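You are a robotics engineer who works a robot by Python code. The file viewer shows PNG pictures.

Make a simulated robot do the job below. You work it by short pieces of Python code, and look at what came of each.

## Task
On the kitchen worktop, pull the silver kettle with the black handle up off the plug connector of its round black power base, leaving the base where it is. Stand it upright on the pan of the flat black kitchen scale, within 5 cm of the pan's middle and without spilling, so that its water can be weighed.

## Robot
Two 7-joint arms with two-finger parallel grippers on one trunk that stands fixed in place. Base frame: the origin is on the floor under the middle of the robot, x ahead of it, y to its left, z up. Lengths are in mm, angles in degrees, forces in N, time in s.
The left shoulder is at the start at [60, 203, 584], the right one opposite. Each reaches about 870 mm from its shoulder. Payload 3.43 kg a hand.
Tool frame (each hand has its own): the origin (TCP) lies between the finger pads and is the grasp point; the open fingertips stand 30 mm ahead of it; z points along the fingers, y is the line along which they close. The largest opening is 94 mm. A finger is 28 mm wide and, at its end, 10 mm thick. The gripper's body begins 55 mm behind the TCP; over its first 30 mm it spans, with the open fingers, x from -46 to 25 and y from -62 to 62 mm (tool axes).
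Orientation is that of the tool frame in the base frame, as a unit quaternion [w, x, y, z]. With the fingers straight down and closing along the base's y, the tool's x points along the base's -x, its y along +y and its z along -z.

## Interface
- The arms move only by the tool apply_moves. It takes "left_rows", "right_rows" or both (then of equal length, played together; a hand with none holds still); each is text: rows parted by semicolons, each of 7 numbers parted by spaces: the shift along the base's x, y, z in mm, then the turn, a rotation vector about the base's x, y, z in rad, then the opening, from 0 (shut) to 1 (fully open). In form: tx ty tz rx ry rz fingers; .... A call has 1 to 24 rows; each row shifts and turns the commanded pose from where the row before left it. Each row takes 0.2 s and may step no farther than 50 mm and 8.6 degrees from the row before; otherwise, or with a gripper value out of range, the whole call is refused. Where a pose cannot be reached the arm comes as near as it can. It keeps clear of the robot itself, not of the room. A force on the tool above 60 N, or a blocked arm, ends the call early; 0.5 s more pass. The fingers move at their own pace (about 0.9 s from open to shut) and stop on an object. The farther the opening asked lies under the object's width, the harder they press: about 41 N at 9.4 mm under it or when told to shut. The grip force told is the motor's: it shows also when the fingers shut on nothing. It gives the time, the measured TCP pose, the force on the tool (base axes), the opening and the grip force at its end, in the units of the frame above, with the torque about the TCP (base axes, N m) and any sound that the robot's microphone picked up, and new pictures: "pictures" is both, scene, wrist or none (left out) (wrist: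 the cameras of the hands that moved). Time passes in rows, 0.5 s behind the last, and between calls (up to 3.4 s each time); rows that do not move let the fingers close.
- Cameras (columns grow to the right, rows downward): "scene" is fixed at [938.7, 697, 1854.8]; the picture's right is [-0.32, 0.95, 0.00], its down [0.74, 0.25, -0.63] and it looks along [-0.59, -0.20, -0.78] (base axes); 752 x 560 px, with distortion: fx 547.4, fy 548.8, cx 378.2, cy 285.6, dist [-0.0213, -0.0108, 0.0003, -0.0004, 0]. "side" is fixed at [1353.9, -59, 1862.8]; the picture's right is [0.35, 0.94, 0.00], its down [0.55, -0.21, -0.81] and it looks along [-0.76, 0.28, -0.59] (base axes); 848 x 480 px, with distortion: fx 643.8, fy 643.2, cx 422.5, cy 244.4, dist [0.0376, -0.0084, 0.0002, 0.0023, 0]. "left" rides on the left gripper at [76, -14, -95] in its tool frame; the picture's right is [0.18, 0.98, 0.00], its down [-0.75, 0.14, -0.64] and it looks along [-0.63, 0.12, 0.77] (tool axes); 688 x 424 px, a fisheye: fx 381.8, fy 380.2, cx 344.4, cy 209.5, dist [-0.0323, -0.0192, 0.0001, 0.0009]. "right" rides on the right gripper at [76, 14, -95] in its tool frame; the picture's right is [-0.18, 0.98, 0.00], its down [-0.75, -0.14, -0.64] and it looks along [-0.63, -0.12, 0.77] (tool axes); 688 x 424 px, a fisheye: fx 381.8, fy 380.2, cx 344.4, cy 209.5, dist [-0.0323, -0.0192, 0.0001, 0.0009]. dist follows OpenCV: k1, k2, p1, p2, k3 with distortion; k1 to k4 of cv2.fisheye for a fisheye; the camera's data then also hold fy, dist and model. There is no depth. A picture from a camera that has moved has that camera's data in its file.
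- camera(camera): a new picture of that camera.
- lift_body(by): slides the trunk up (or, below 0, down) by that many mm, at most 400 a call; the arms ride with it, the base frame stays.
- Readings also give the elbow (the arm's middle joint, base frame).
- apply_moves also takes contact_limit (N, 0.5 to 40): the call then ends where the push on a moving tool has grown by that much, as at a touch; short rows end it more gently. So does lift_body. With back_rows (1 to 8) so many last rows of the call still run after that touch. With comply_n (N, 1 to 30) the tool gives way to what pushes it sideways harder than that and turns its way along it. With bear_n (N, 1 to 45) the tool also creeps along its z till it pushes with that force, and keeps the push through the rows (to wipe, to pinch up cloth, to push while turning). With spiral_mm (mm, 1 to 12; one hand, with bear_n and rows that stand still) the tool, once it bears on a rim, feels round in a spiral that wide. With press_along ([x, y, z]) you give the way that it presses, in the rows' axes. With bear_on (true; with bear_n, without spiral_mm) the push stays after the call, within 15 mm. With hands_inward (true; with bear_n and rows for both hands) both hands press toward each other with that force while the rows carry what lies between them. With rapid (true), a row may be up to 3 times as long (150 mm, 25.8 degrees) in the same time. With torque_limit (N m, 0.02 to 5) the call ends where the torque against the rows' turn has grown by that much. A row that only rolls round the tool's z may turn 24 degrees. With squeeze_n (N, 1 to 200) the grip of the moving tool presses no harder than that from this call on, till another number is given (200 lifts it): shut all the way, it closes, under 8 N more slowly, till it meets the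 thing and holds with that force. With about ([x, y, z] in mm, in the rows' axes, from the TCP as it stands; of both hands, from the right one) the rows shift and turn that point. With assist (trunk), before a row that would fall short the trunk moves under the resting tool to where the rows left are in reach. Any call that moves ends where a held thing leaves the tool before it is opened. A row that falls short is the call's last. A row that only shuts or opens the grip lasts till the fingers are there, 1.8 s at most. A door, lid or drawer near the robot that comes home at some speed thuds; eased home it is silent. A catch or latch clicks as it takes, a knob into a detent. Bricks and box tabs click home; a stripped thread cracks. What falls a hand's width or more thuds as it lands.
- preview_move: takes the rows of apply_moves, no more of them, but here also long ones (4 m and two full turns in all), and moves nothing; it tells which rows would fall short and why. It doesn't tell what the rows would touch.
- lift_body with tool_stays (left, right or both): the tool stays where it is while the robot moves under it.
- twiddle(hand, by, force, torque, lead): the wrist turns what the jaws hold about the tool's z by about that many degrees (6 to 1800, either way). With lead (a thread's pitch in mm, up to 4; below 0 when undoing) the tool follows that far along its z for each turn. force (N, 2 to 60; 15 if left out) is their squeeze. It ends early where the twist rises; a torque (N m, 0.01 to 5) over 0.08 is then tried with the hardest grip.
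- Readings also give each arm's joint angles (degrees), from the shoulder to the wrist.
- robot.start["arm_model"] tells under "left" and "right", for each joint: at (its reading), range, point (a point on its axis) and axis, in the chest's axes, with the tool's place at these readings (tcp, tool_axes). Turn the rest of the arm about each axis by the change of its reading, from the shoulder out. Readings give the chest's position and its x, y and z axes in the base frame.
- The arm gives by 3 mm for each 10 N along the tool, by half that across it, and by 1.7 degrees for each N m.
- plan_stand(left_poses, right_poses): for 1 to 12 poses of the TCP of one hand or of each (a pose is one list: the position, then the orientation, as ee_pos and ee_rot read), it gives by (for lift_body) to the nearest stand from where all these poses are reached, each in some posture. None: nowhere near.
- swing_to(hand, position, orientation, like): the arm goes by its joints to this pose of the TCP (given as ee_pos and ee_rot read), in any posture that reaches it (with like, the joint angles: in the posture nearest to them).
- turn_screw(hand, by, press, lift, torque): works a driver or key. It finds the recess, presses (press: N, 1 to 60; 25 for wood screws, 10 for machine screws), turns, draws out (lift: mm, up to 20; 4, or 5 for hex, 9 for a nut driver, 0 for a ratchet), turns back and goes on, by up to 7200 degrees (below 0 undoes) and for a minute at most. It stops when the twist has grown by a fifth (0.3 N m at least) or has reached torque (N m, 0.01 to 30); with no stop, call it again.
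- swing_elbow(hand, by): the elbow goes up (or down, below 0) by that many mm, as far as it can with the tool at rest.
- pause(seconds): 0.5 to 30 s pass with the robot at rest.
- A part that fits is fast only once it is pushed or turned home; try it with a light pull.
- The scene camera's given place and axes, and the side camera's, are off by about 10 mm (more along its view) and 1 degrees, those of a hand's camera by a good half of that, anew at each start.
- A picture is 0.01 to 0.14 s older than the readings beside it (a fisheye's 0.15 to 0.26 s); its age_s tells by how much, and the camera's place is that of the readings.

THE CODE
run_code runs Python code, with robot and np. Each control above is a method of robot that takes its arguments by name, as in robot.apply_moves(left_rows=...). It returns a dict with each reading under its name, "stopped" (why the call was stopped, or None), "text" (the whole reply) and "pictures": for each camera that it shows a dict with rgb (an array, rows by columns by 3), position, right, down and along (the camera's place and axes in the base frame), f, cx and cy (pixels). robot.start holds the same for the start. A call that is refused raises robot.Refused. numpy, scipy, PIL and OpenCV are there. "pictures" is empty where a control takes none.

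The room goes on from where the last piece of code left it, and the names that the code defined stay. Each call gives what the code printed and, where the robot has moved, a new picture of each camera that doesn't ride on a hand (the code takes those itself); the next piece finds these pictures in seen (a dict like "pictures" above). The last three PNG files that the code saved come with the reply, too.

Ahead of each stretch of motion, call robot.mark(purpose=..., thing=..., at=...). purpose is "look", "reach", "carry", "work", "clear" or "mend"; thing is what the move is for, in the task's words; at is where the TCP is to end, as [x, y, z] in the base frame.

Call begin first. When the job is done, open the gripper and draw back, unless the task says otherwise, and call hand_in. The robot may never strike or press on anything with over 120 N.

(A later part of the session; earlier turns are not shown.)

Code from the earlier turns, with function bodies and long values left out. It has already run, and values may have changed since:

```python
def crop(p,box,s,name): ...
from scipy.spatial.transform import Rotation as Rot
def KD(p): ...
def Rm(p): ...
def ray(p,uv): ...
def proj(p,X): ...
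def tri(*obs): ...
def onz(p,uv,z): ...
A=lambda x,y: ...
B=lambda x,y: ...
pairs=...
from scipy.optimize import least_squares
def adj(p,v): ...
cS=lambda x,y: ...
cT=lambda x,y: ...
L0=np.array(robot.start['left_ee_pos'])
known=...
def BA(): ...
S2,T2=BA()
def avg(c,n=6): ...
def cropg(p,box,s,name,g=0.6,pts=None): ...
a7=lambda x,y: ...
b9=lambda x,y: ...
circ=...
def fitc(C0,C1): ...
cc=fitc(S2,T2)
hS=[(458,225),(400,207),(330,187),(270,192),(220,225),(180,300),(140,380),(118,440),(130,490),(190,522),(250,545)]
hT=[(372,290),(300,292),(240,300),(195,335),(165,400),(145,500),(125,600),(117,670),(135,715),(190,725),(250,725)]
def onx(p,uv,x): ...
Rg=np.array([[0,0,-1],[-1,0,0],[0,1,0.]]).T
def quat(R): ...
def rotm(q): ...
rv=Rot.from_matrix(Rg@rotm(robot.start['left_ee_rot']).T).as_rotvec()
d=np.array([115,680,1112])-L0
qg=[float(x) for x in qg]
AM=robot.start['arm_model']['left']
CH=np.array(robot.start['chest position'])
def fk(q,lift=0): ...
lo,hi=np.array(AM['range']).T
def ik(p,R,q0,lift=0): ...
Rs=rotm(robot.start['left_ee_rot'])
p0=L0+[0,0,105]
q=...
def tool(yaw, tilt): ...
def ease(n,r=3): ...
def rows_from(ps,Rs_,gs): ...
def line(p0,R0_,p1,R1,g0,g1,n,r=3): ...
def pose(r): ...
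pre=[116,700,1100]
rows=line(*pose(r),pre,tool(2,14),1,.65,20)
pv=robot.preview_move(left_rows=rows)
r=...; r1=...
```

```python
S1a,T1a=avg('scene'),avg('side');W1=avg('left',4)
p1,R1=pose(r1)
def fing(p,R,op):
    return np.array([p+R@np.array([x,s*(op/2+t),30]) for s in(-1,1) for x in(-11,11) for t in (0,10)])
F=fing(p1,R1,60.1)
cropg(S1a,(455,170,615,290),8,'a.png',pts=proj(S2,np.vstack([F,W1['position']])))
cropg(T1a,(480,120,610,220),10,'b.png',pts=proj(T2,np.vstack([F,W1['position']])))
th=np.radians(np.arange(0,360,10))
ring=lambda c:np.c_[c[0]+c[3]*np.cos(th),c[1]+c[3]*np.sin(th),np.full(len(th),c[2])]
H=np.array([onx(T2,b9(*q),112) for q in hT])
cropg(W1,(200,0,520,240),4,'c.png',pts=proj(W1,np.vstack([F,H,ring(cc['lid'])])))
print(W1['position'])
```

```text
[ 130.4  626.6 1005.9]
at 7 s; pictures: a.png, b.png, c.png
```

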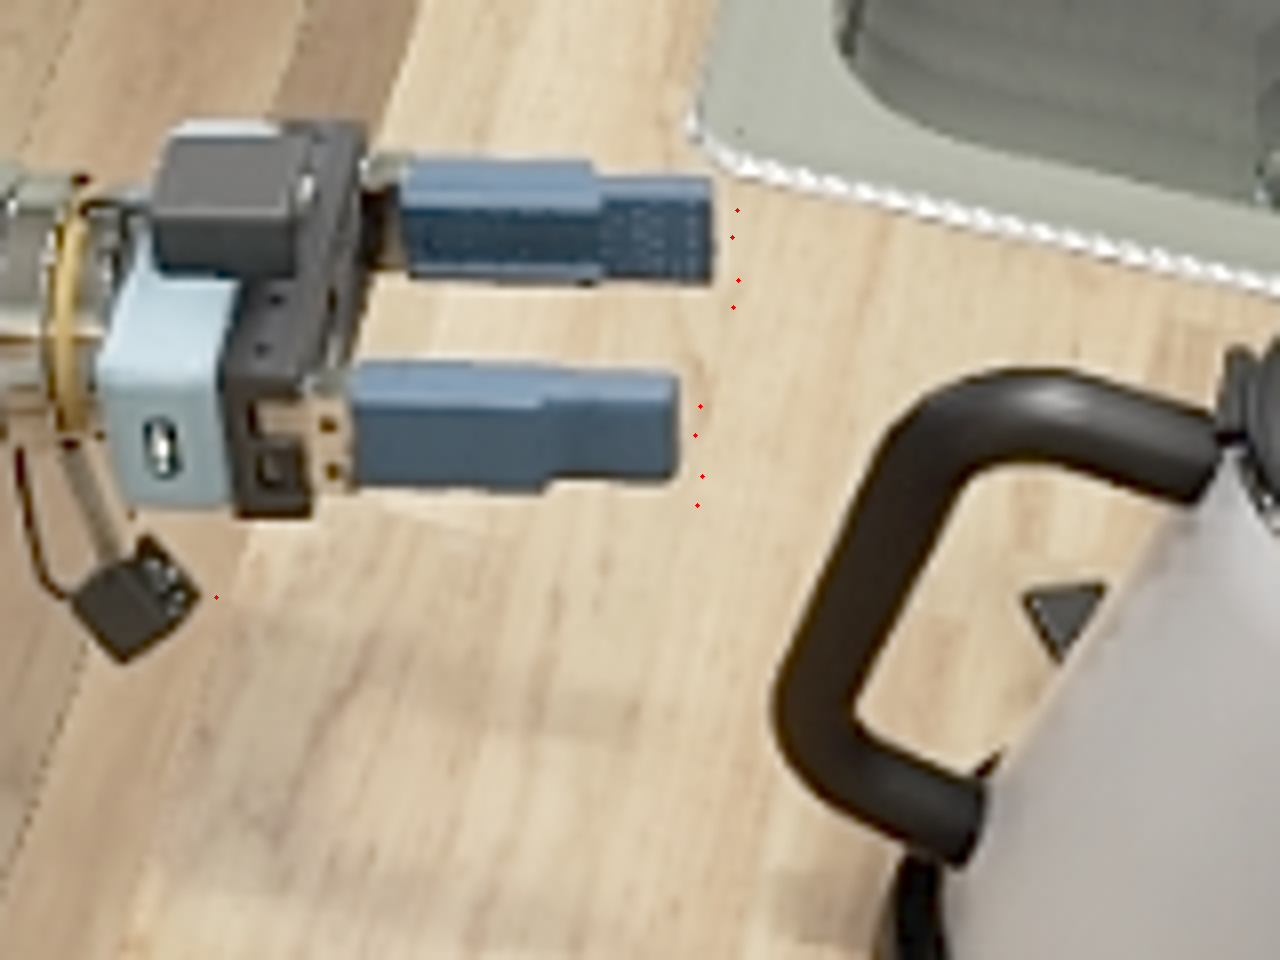

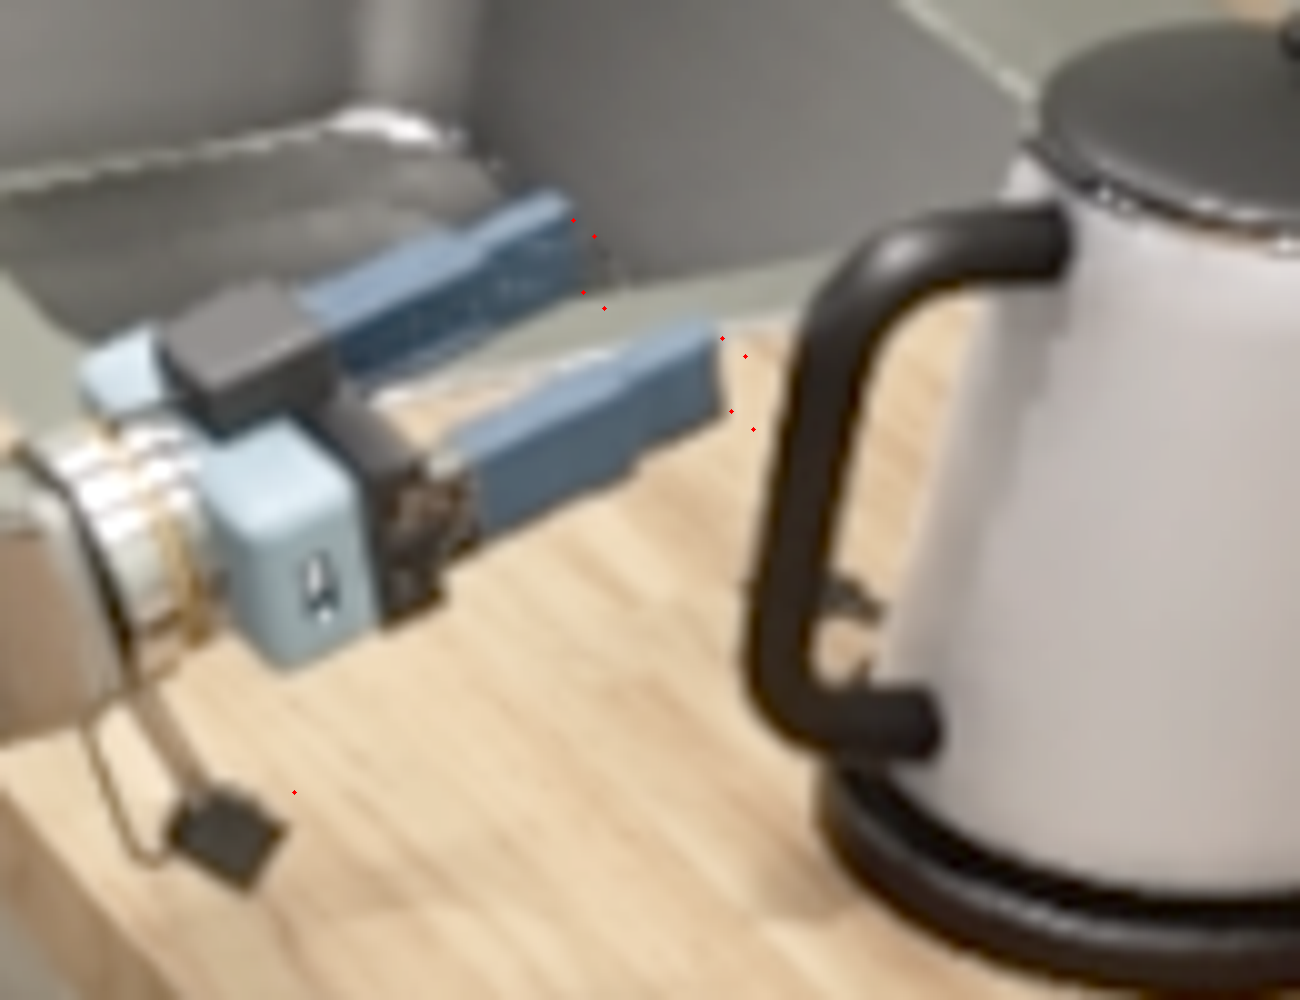

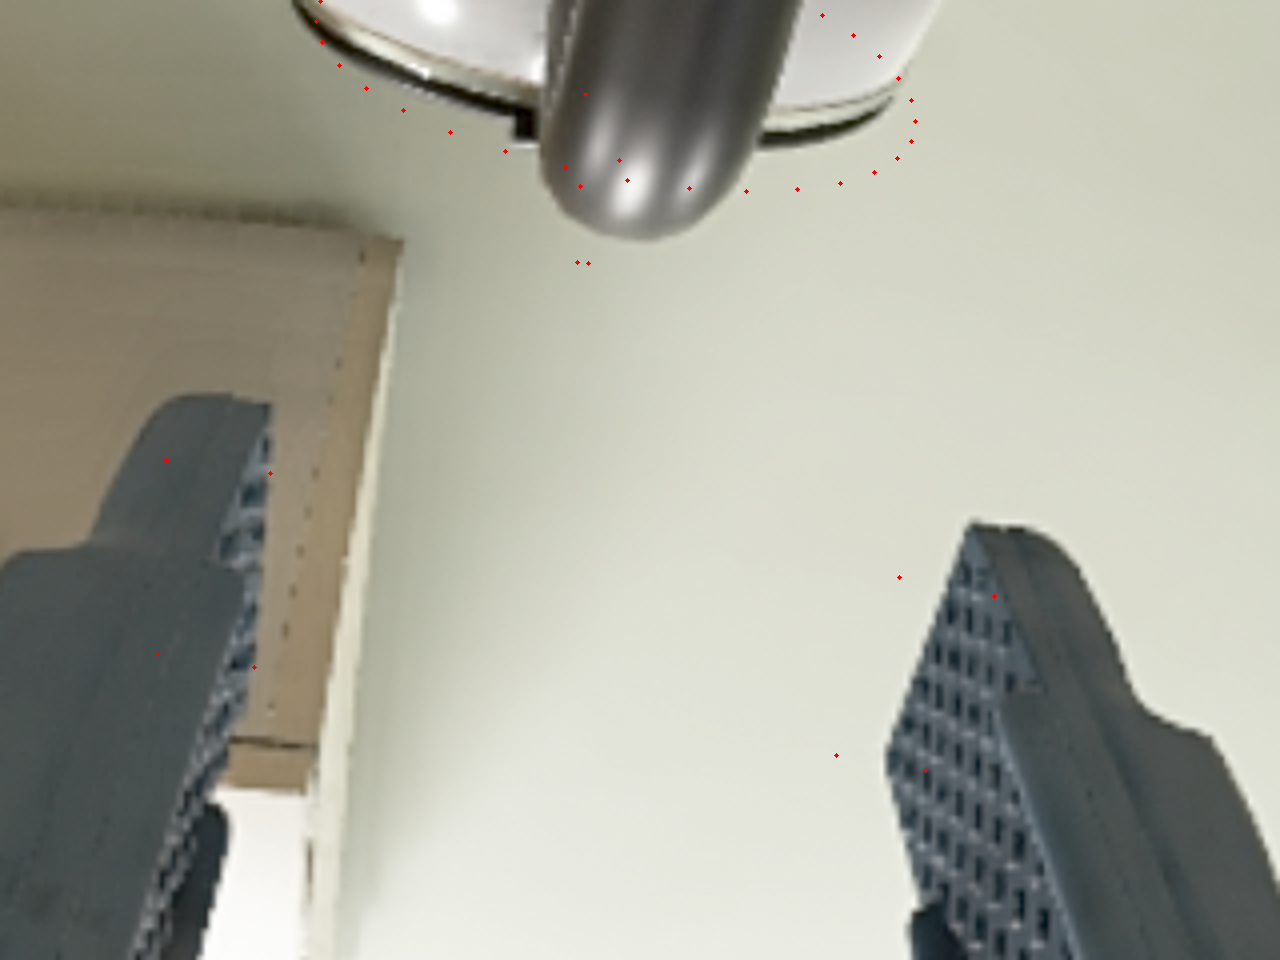

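```python
a8=lambda x,y:(455+(x+.5)/8-.5,170+(y+.5)/8-.5)
b10=lambda x,y:(480+(x+.5)/10-.5,120+(y+.5)/10-.5)
c4=lambda x,y:(200+(x+.5)/4-.5,(y+.5)/4-.5)
tp=lambda *v:p1+R1@np.array(v,float)
known=known[:7]+2*[(0,tp(0,35,30),a8(713,231)),(0,tp(0,-35,30),a8(680,428)),(1,tp(0,35,30),b10(573,234)),(1,tp(0,-35,30),b10(718,358))]
S3,T3=BA()
cc=fitc(S3,T3)
for k,(a,b) in pairs.items(): print(k,*tri((S3,A(*a)),(T3,B(*b))))
# hand camera in the tool frame
Wt=dict(W1);Wt['position']=R1.T@(W1['position']-p1)
for k in('right','down','along'):Wt[k]=R1.T@W1[k]
def f(v):
    C=adj(Wt,v);w=v[6];e=v[7]
    ob=[((w,-30-e,30),c4(271,405)),((w,30+e,30),c4(971,523)),((-w,30+e,30),c4(887,765)),((w,-47-e,30),(220,95)),((w,47+e,30),(485,139)),((-w,47+e,30),(459.5,195))]
    return np.r_[v[:3]/5,v[3:6]/.5,(w-12.5)/1.5,e/1.,np.concatenate([proj(C,X)[0]-uv for X,uv in ob])]
s=least_squares(f,[0]*6+[12,0]);print(s.x,s.fun)
Wc=adj(Wt,s.x)
def wcam(p,R,rgb=None):
    q=dict(Wc);q['position']=p+R@Wc['position']
    for k in('right','down','along'):q[k]=R@Wc[k]
    if rgb is not None:q['rgb']=rgb
    return q
W1c=wcam(p1,R1)
for x in (98,102,106,110):
    print(x,onx(S3,a7(*hS[2]),x),onx(T3,b9(*hT[2]),x),onx(S3,a7(*hS[6]),x),onx(T3,b9(*hT[6]),x),onx(S3,a7(*hS[9]),x),onx(T3,b9(*hT[9]),x))
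H=np.array([onx(T3,b9(*q),106) for q in hT])
cropg(W1,(200,0,520,240),4,'c.png',pts=proj(W1c,np.vstack([F,H,ring(cc['lid'])])))
```

```text
[-10.4   2.  -13.9  -0.4  -0.7   0.9   2.3  -6.    3.2  -0.5   0.4  -0.5] 10.431506155023186
[-0.2 -1.9 -0.6  0.9  0.1  1.1 -0.3 -0.8 -0.9 -1.   0.4  0.3 -0.3  0.1
  0.4  0.1  0.   0.1 -0.2  0.6  0.4  0.1  0.4  0.1  0.   0.1 -0.2  0.6
  0.4  0.1]
lid [ 101.2  916.2 1117.8   59.6] 3.4053732887251087
bodybot [105.4 912.3 933.8  77.9] 1.3479101185471762
basebot [108.5 908.6 911.4  90.3] 4.075887659562056
knob [ 107.4  923.5 1147.1] [0.9, 0.9]
spout [ 105.3  992.1 1113.8] [0.9, 0.9]
redlid [ 298.  1009.2  962.7] [0.5, 0.5]
tare [423.  692.7 928.5] [0.5, 0.5]
dispBL [397.5 682.6 922.2] [0.0, 0.0]
dispBR [395.8 706.1 923.3] [0.2, 0.2]
logo [364.8 870.9 922.7] [0.7, 0.7]
hand_top [ 110.6  851.9 1102. ] [2.0, 2.0]
hand_bot [109.2 833.9 961. ] [1.4, 1.4]
hcornerT [ 119.1  790.3 1104.7] [1.7, 1.7]
hcornerB [106.1 789.3 976.9] [2.1, 2.1]
knot [250.7 758.7 907.9] [0.3, 0.3]
sc1 [290.5 675.2 922.9] [0.8, 0.8]
sc2 [281.6 884.7 917.4] [0.2, 0.2]
sc3 [441.7 887.9 915.3] [0.2, 0.2]
sc4 [447.2 677.  918.7] [1.6, 1.6]
[-7.5 -1.3  7.  -0.  -0.1  0.3 13.7  1.1] [-1.5 -0.3  1.4 -0.1 -0.1  0.6  0.8  1.1  0.2 -0.3  0.5 -0.3 -0.3 -1.1
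 -0.   0.3 -0.7  0.4  0.2  1.1]
98 [  98.   815.2 1096.2] [  98.   817.5 1098.5] [  98.   785.6 1007.3] [  98.   792.5 1005.9] [ 98.  813.6 953.9] [ 98.  821.1 956.6]
102 [ 102.   814.7 1099.8] [ 102.   814.7 1100.9] [ 102.   785.1 1011.3] [ 102.   789.8 1008.6] [102.  813.1 958.2] [102.  818.3 959.5]
106 [ 106.   814.1 1103.3] [ 106.   811.9 1103.4] [ 106.   784.7 1015.3] [ 106.   787.  1011.3] [106.  812.5 962.5] [106.  815.5 962.4]
110 [ 110.   813.5 1106.9] [ 110.   809.1 1105.8] [ 110.   784.3 1019.3] [ 110.   784.3 1014.1] [110.  812.  966.8] [110.  812.6 965.3]
at 7 s; pictures: c.png
```

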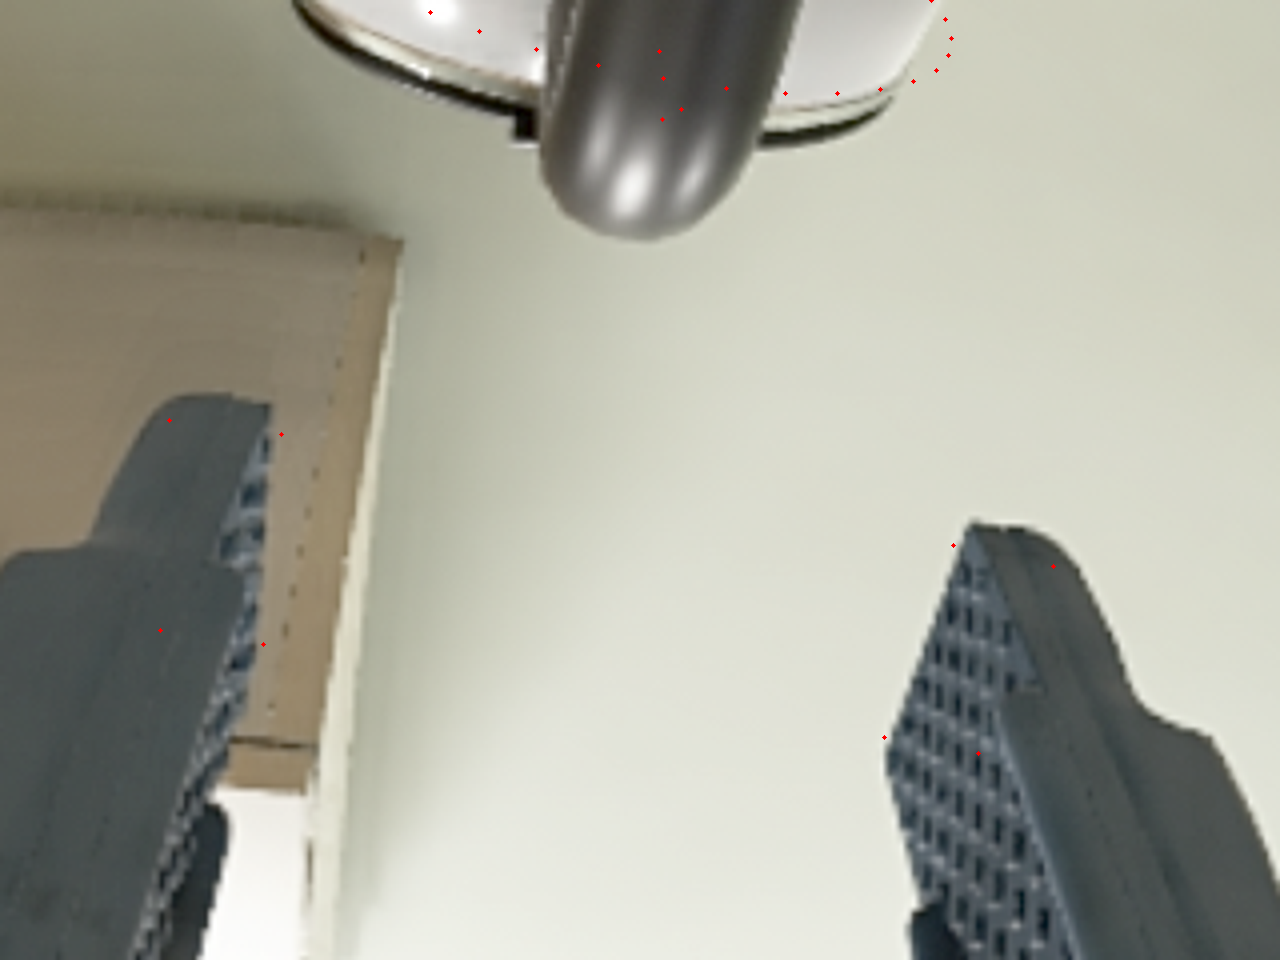

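```python
robot.mark(purpose='reach',thing='black handle of the silver kettle',at=[109,815,1098])
r=robot.apply_moves(left_rows=line([114.8,700,1102],tool(2,14),[110,795,1098],tool(2,14),.65,.55,7,2),pictures='wrist');print(r['text'])
r2=r;p2,R2=pose(r)
S2a,T2a,W2=avg('scene'),avg('side'),avg('left',3)
F=fing(p2,R2,r['left_opening'])
cropg(S2a,(490,180,650,300),8,'a.png',pts=proj(S3,F))
cropg(T2a,(515,115,645,215),10,'b.png',pts=proj(T3,F))
H=np.array([onx(T3,b9(*q),109) for q in hT])
cropg(W2,(0,0,688,424),2,'c.png',pts=proj(wcam(p2,R2),np.vstack([F,H,ring(cc['lid'])])))
```

```text
clock: 8.7
left_ee_pos: [109.8, 793.9, 1097.9]
left_ee_rot: [0.548, -0.442, 0.43, 0.565]
left_wrist_force: [0.0, -0.2, -0.4]
left_torque: [0.02, -0.01, -0.03]
left_opening: 52.2
left_gripper_force: 0.1
left_joint angles: [-25.6, -38.0, -44.3, 84.5, -141.4, 52.8, 75.2]
left_elbow: [-100.9, 397.6, 921.8]
right_ee_pos: [424.7, -201.8, 960.7]
right_ee_rot: [0.0, -0.001, 1.0, -0.001]
right_wrist_force: [-0.1, -0.7, -0.3]
right_torque: [0.05, 0.0, -0.04]
right_opening: 94.1
right_gripper_force: 0.1
right_joint angles: [-46.0, 12.7, -29.3, 62.7, -14.0, 111.6, 12.4]
right_elbow: [147.2, -256.4, 1019.0]
left joints allow a turn about the tool's z of: [340.0, -130.0]
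trunk travel left (down, up): [-242.0, 8.0]
chest position: [0.8, 0.7, 686.0]
chest axes: [[1.0, 0.0, -0.0009], [0.0, 1.0, -0.0013], [0.0009, 0.0013, 1.0]]
at 9 s; pictures: scene, side, a.png, b.png, c.png
```

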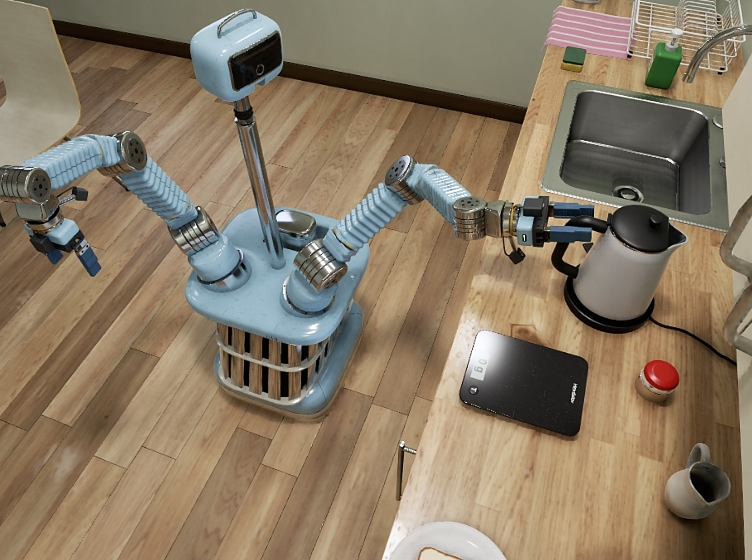

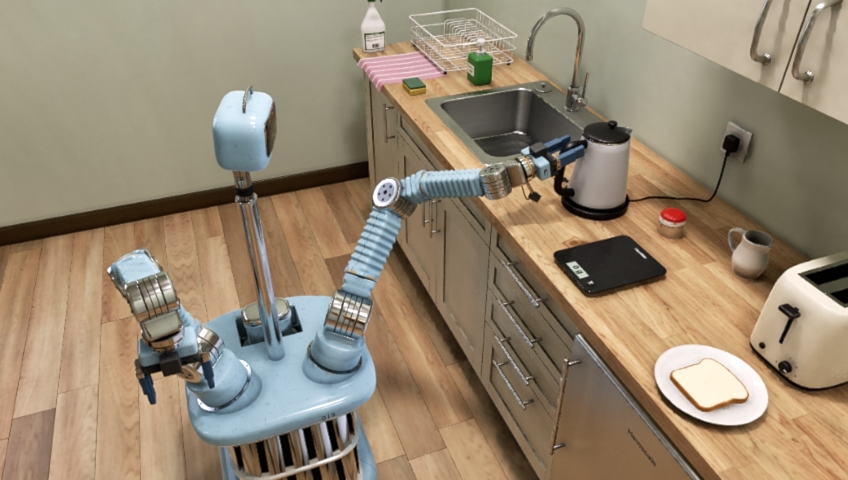

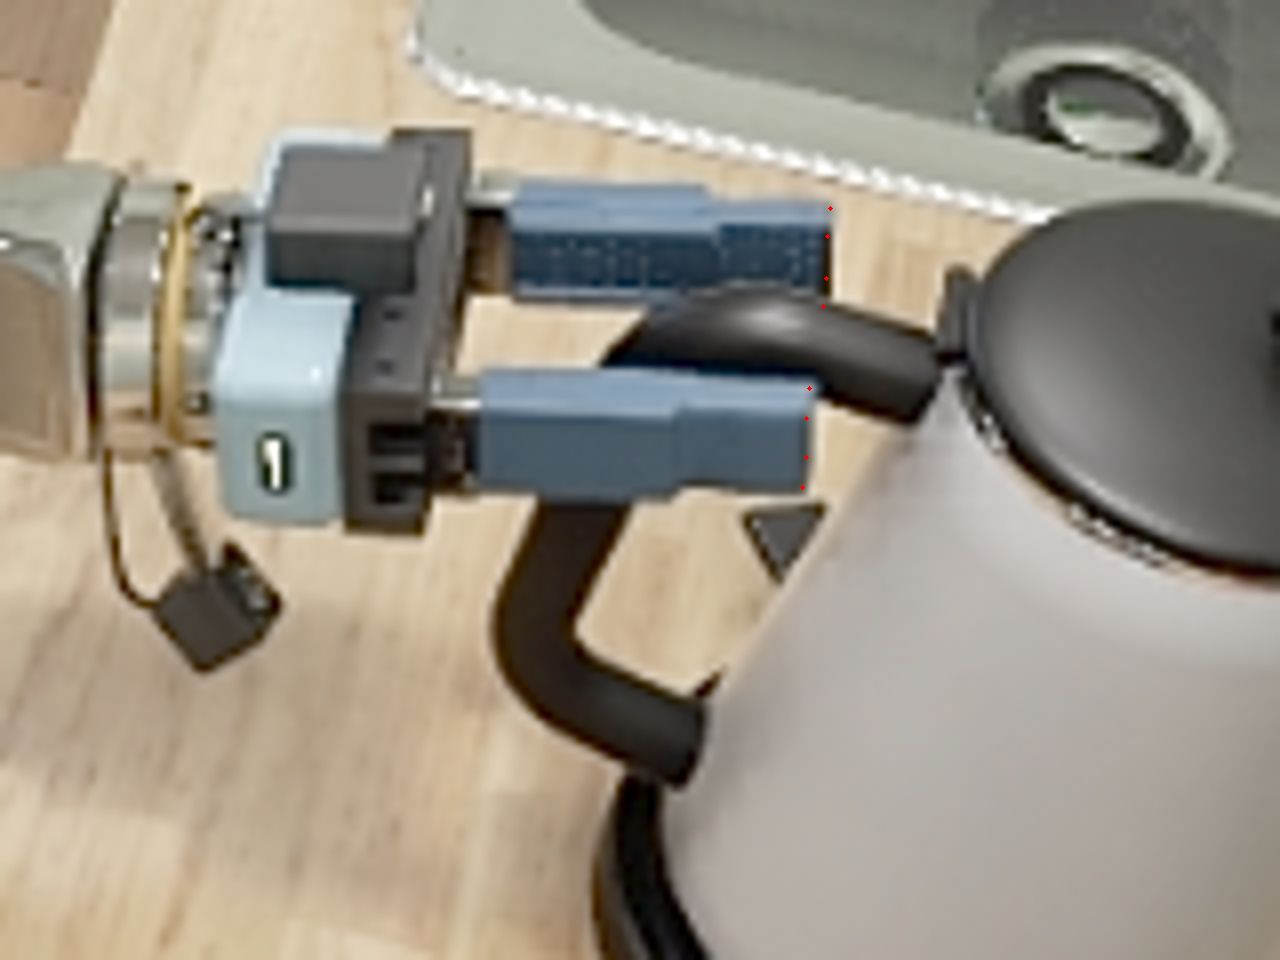

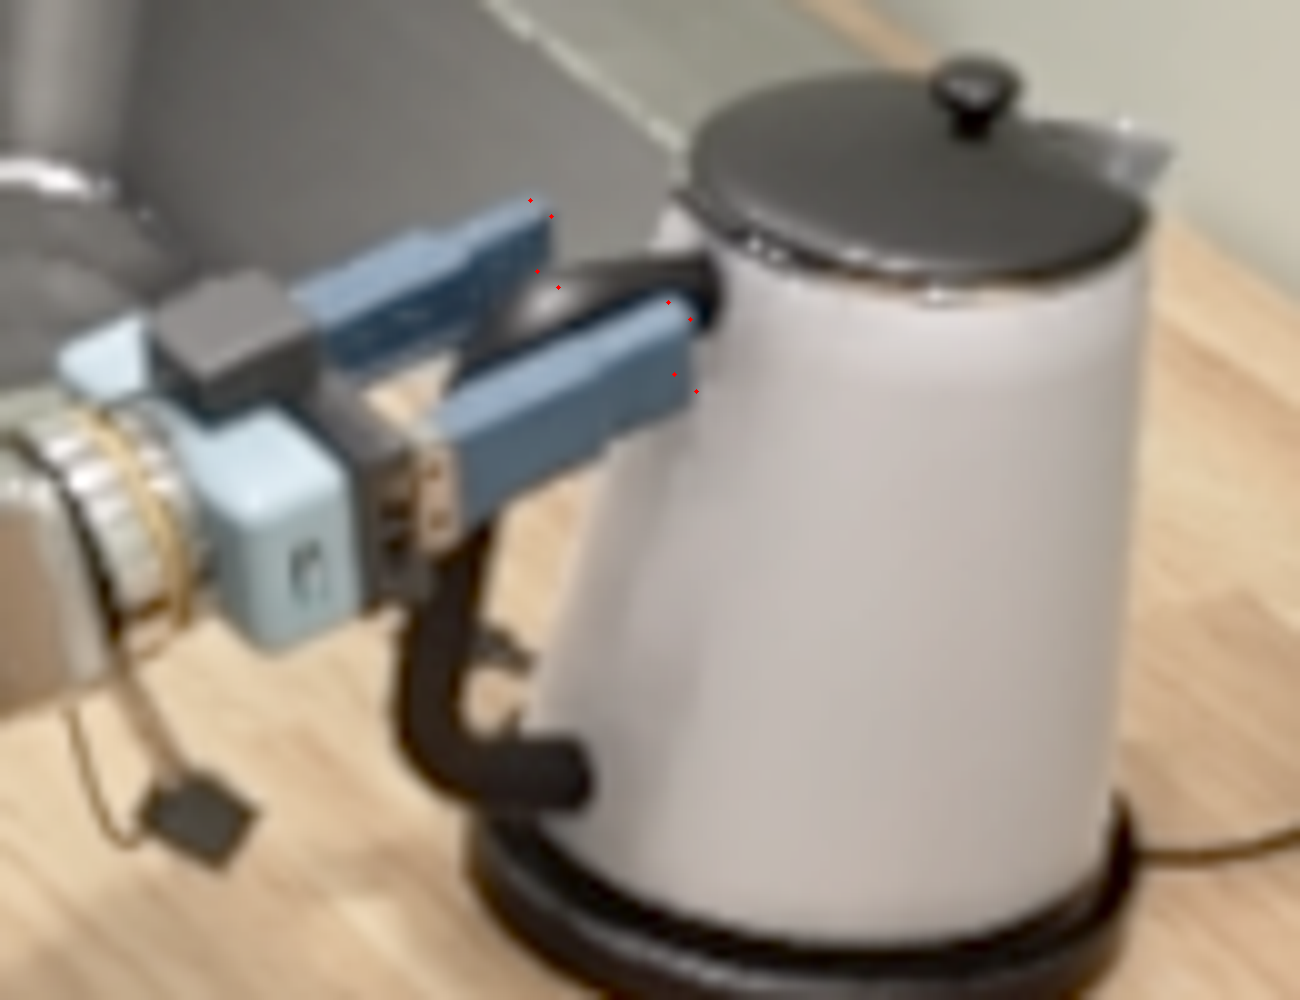

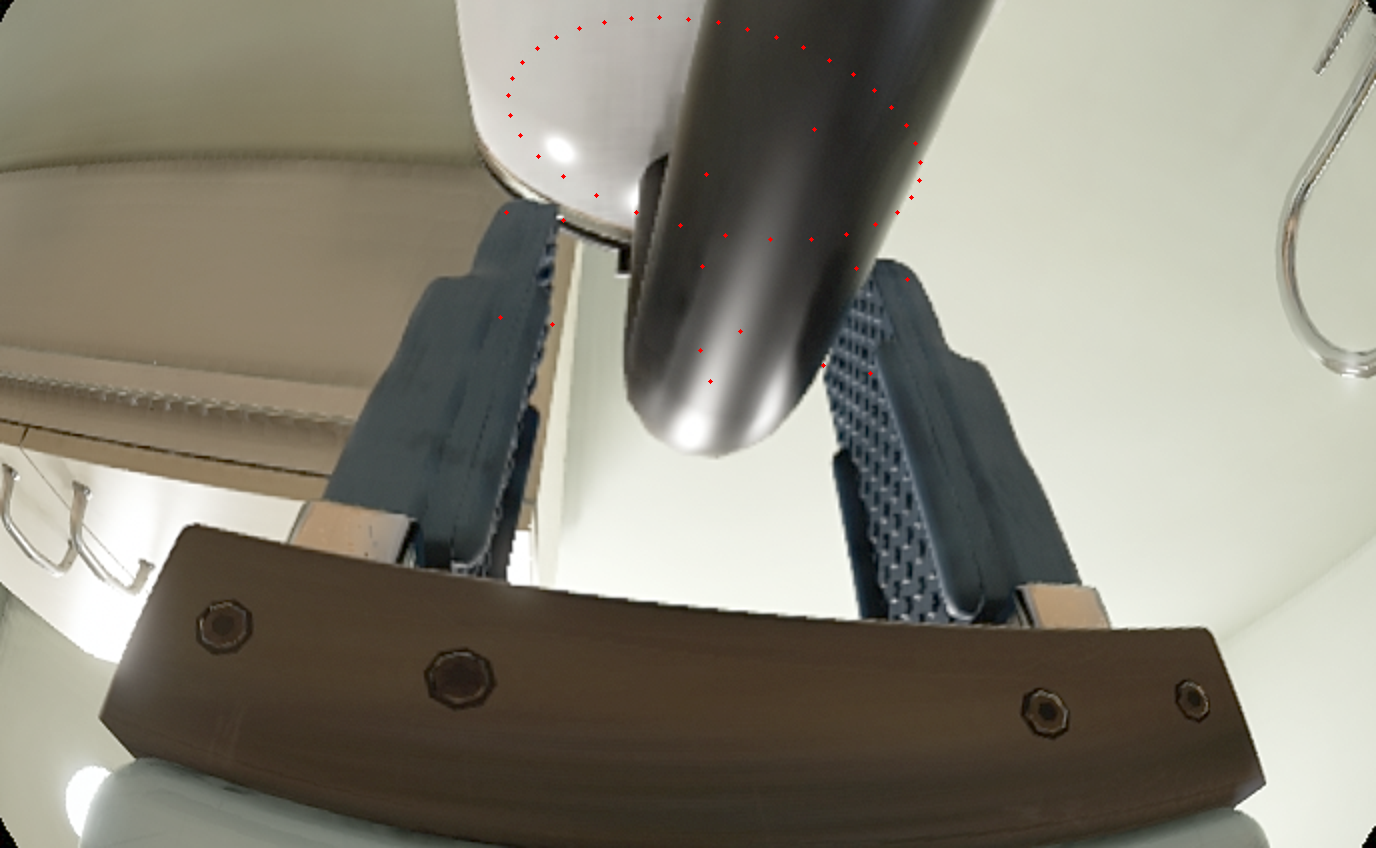

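```python
r=robot.apply_moves(left_rows=line([110,795,1098],tool(2,14),[109.6,816,1099],tool(1.4,14),.55,.5,4,1),contact_limit=4)
print(r['stopped'],r['left_ee_pos'],r['left_wrist_force'])
if not r['stopped']:
    r=robot.apply_moves(left_rows='0 0 0 0 0 0 0; 0 0 0 0 0 0 0',pictures='wrist');print(r['text'])
r3=r;p3,R3=pose(r)
S3a,T3a,W3=avg('scene'),avg('side'),avg('left',3)
cropg(S3a,(490,180,700,350),6,'a.png')
cropg(T3a,(515,105,655,235),8,'b.png')
cropg(W3,(0,0,688,424),2,'c.png')
```

```text
None [109.4, 815.4, 1099.0] [0.4, -1.2, -0.5]
clock: 11.3
left_ee_pos: [109.5, 815.3, 1099.2]
left_ee_rot: [0.549, -0.436, 0.433, 0.566]
left_wrist_force: [-0.9, 0.3, 0.5]
left_mean force: [0.12, 0.45, 0.03]
left_torque: [0.0, 0.12, -0.05]
left_opening: 27.4
left_gripper_force: 41.2
left_joint angles: [-28.6, -37.1, -48.4, 80.2, -141.8, 49.2, 74.8]
left_elbow: [-91.9, 408.9, 920.7]
right_ee_pos: [424.8, -201.8, 960.6]
right_ee_rot: [-0.001, -0.001, 1.0, -0.001]
right_wrist_force: [-0.4, -0.7, 0.5]
right_mean force: [-0.02, -0.06, 0.18]
right_torque: [0.04, -0.01, 0.0]
right_opening: 94.1
right_gripper_force: 0.0
right_joint angles: [-46.0, 12.7, -29.3, 62.7, -14.0, 111.6, 12.4]
right_elbow: [147.2, -256.4, 1019.0]
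left joints allow a turn about the tool's z of: [340.0, -130.0]
trunk travel left (down, up): [-242.0, 8.0]
chest position: [0.9, 0.7, 686.0]
chest axes: [[1.0, 0.0, -0.0009], [0.0, 1.0, -0.0013], [0.0009, 0.0013, 1.0]]
at 11 s; pictures: scene, side, a.png, b.png, c.png
```

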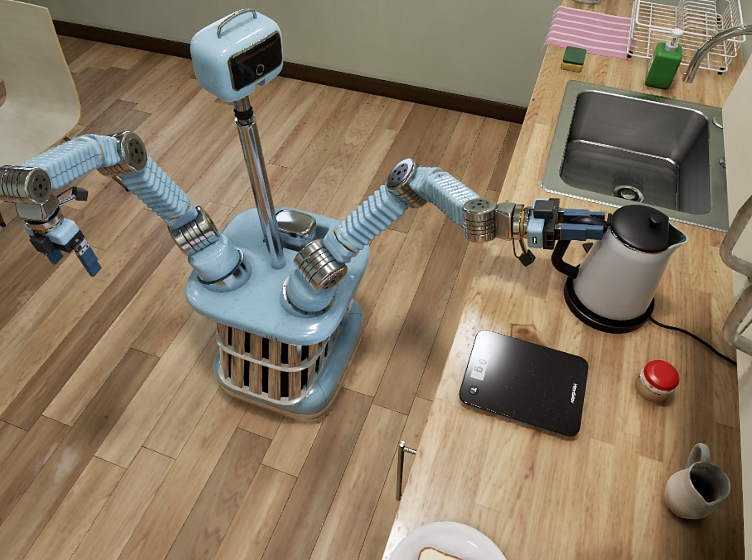

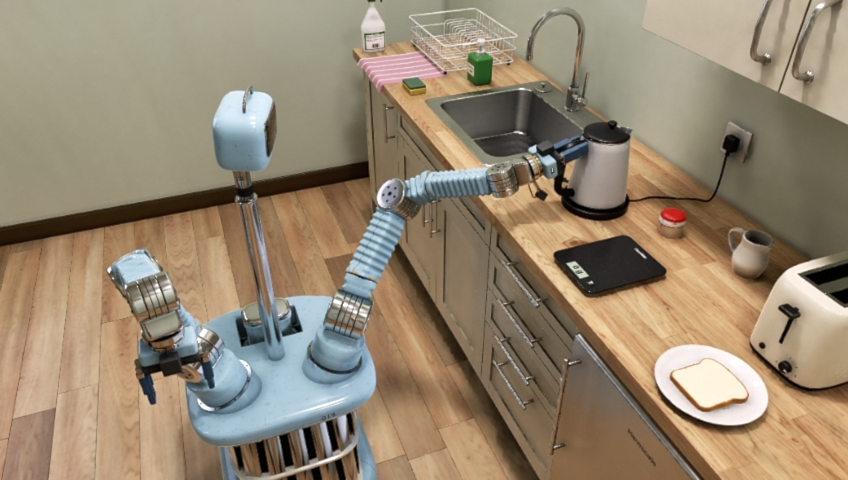

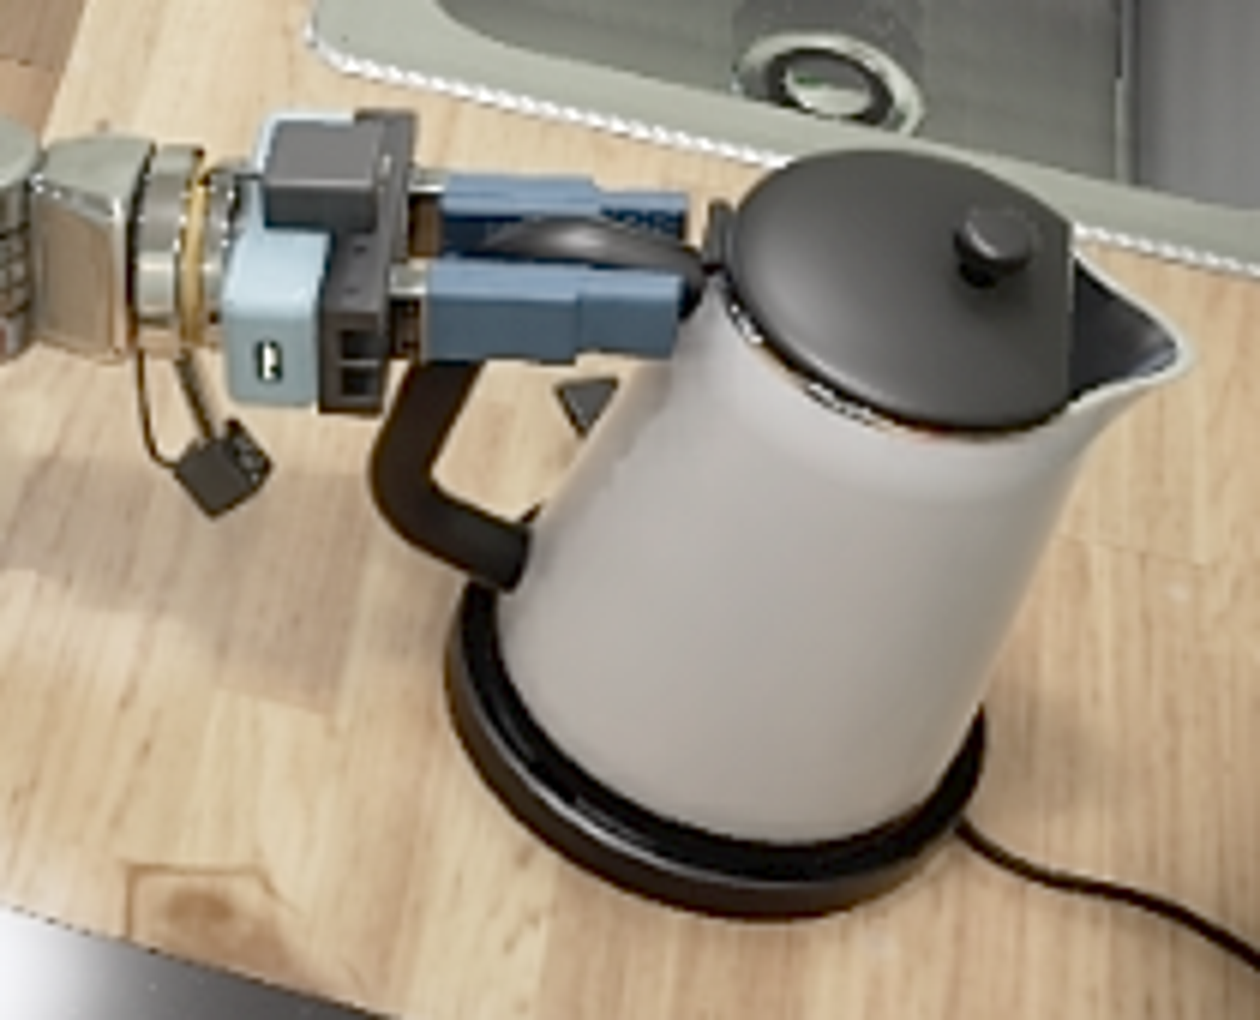

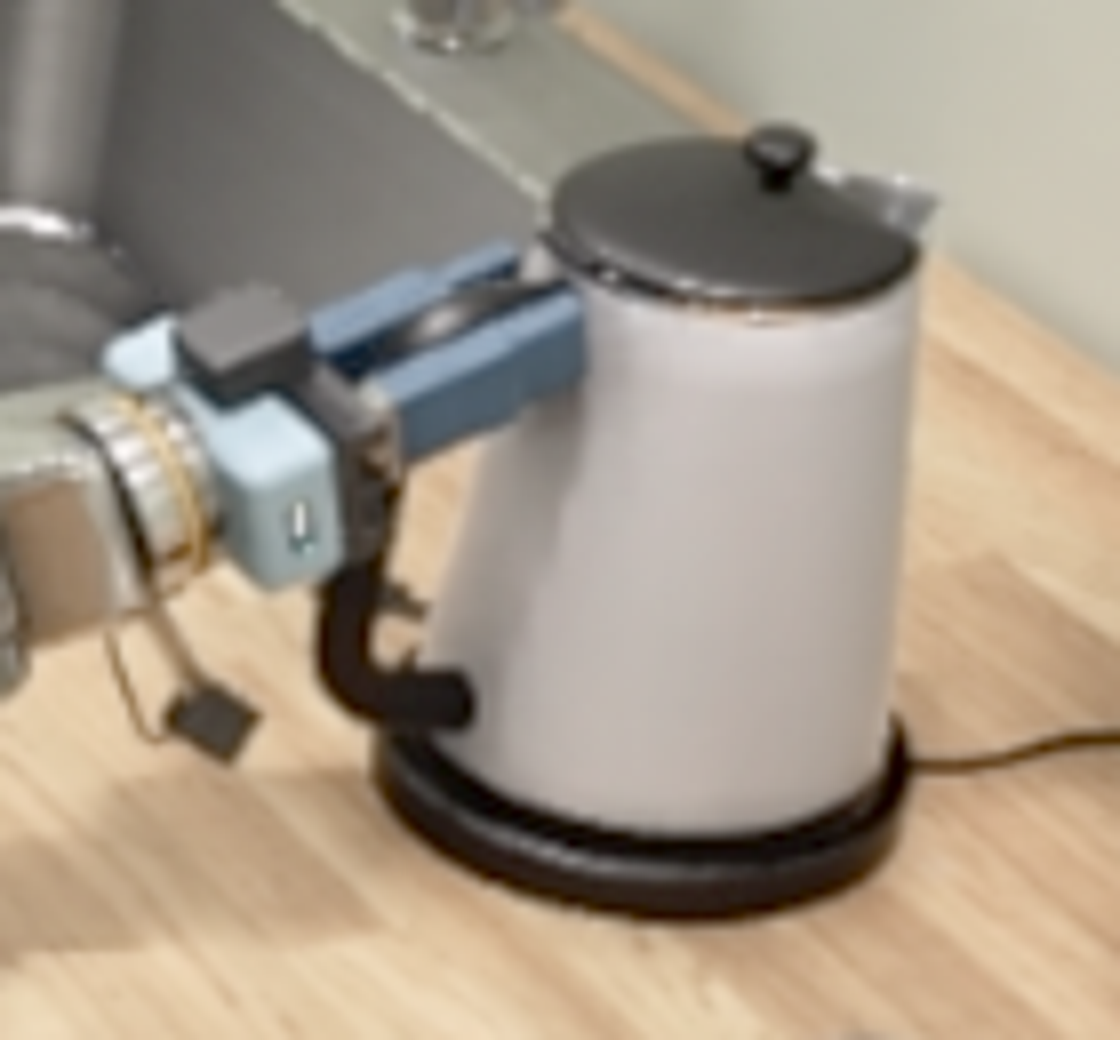

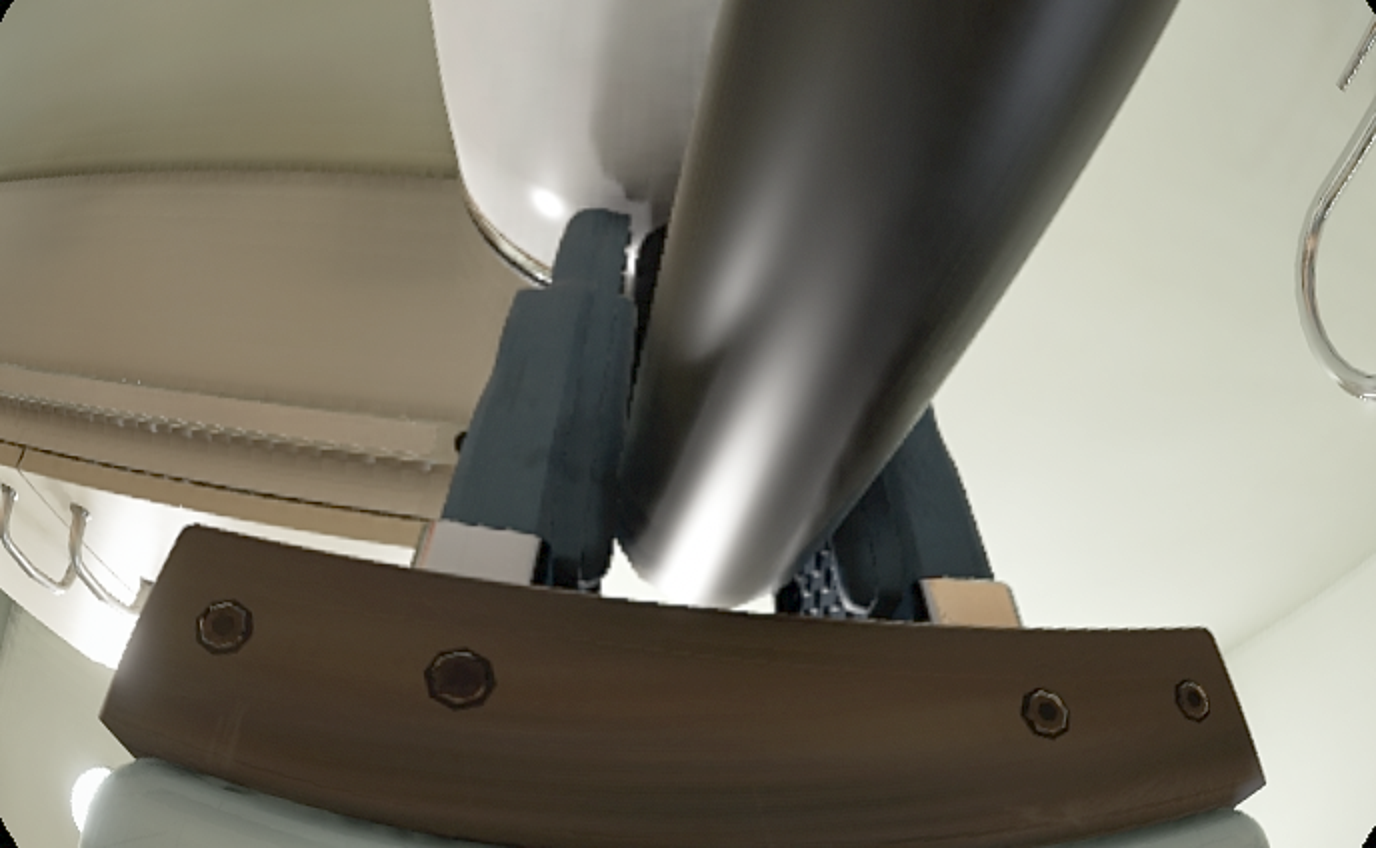

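```python
robot.mark(purpose='work',thing='silver kettle, pulled up off the plug connector of its power base',at=[109.5,815,1145])
rows='0 0 2 0.012 0 0 0; 0 0 3 0.014 0 0 0; 0 0 4 0.009 0 0 0; 0 0 5 0 0 0 0; 0 0 5 0 0 0 0; 0 0 4 0 0 0 0'
r=robot.apply_moves(left_rows=rows);print(r['text'])
r4=r;p4,R4=pose(r)
S4a,T4a,W4=avg('scene'),avg('side'),avg('left',3)
cropg(S4a,(490,180,700,350),6,'a.png')
cropg(T4a,(515,105,655,235),8,'b.png')
cropg(W4,(0,0,688,424),2,'c.png')
```

```text
clock: 13.4
left_ee_pos: [109.1, 815.5, 1122.1]
left_ee_rot: [0.559, -0.429, 0.421, 0.571]
left_wrist_force: [-0.8, 0.9, -7.4]
left_torque: [0.16, -0.03, -0.02]
left_opening: 27.0
left_gripper_force: 40.6
left_joint angles: [-29.5, -35.5, -48.2, 76.3, -141.7, 47.4, 74.1]
left_elbow: [-82.8, 409.6, 926.6]
right_ee_pos: [424.9, -201.6, 960.7]
right_ee_rot: [-0.001, -0.001, 1.0, -0.001]
right_wrist_force: [-0.8, 0.2, 0.3]
right_torque: [-0.01, 0.0, -0.02]
right_opening: 94.1
right_gripper_force: 0.0
right_joint angles: [-46.0, 12.6, -29.4, 62.7, -14.0, 111.6, 12.3]
right_elbow: [147.2, -256.4, 1019.0]
left joints allow a turn about the tool's z of: [340.0, -130.0]
trunk travel left (down, up): [-242.0, 8.0]
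chest position: [-0.2, 1.0, 686.9]
chest axes: [[1.0, 0.0, -0.001], [0.0, 1.0, -0.0022], [0.001, 0.0022, 1.0]]
at 13 s; pictures: scene, side, a.png, b.png, c.png
```

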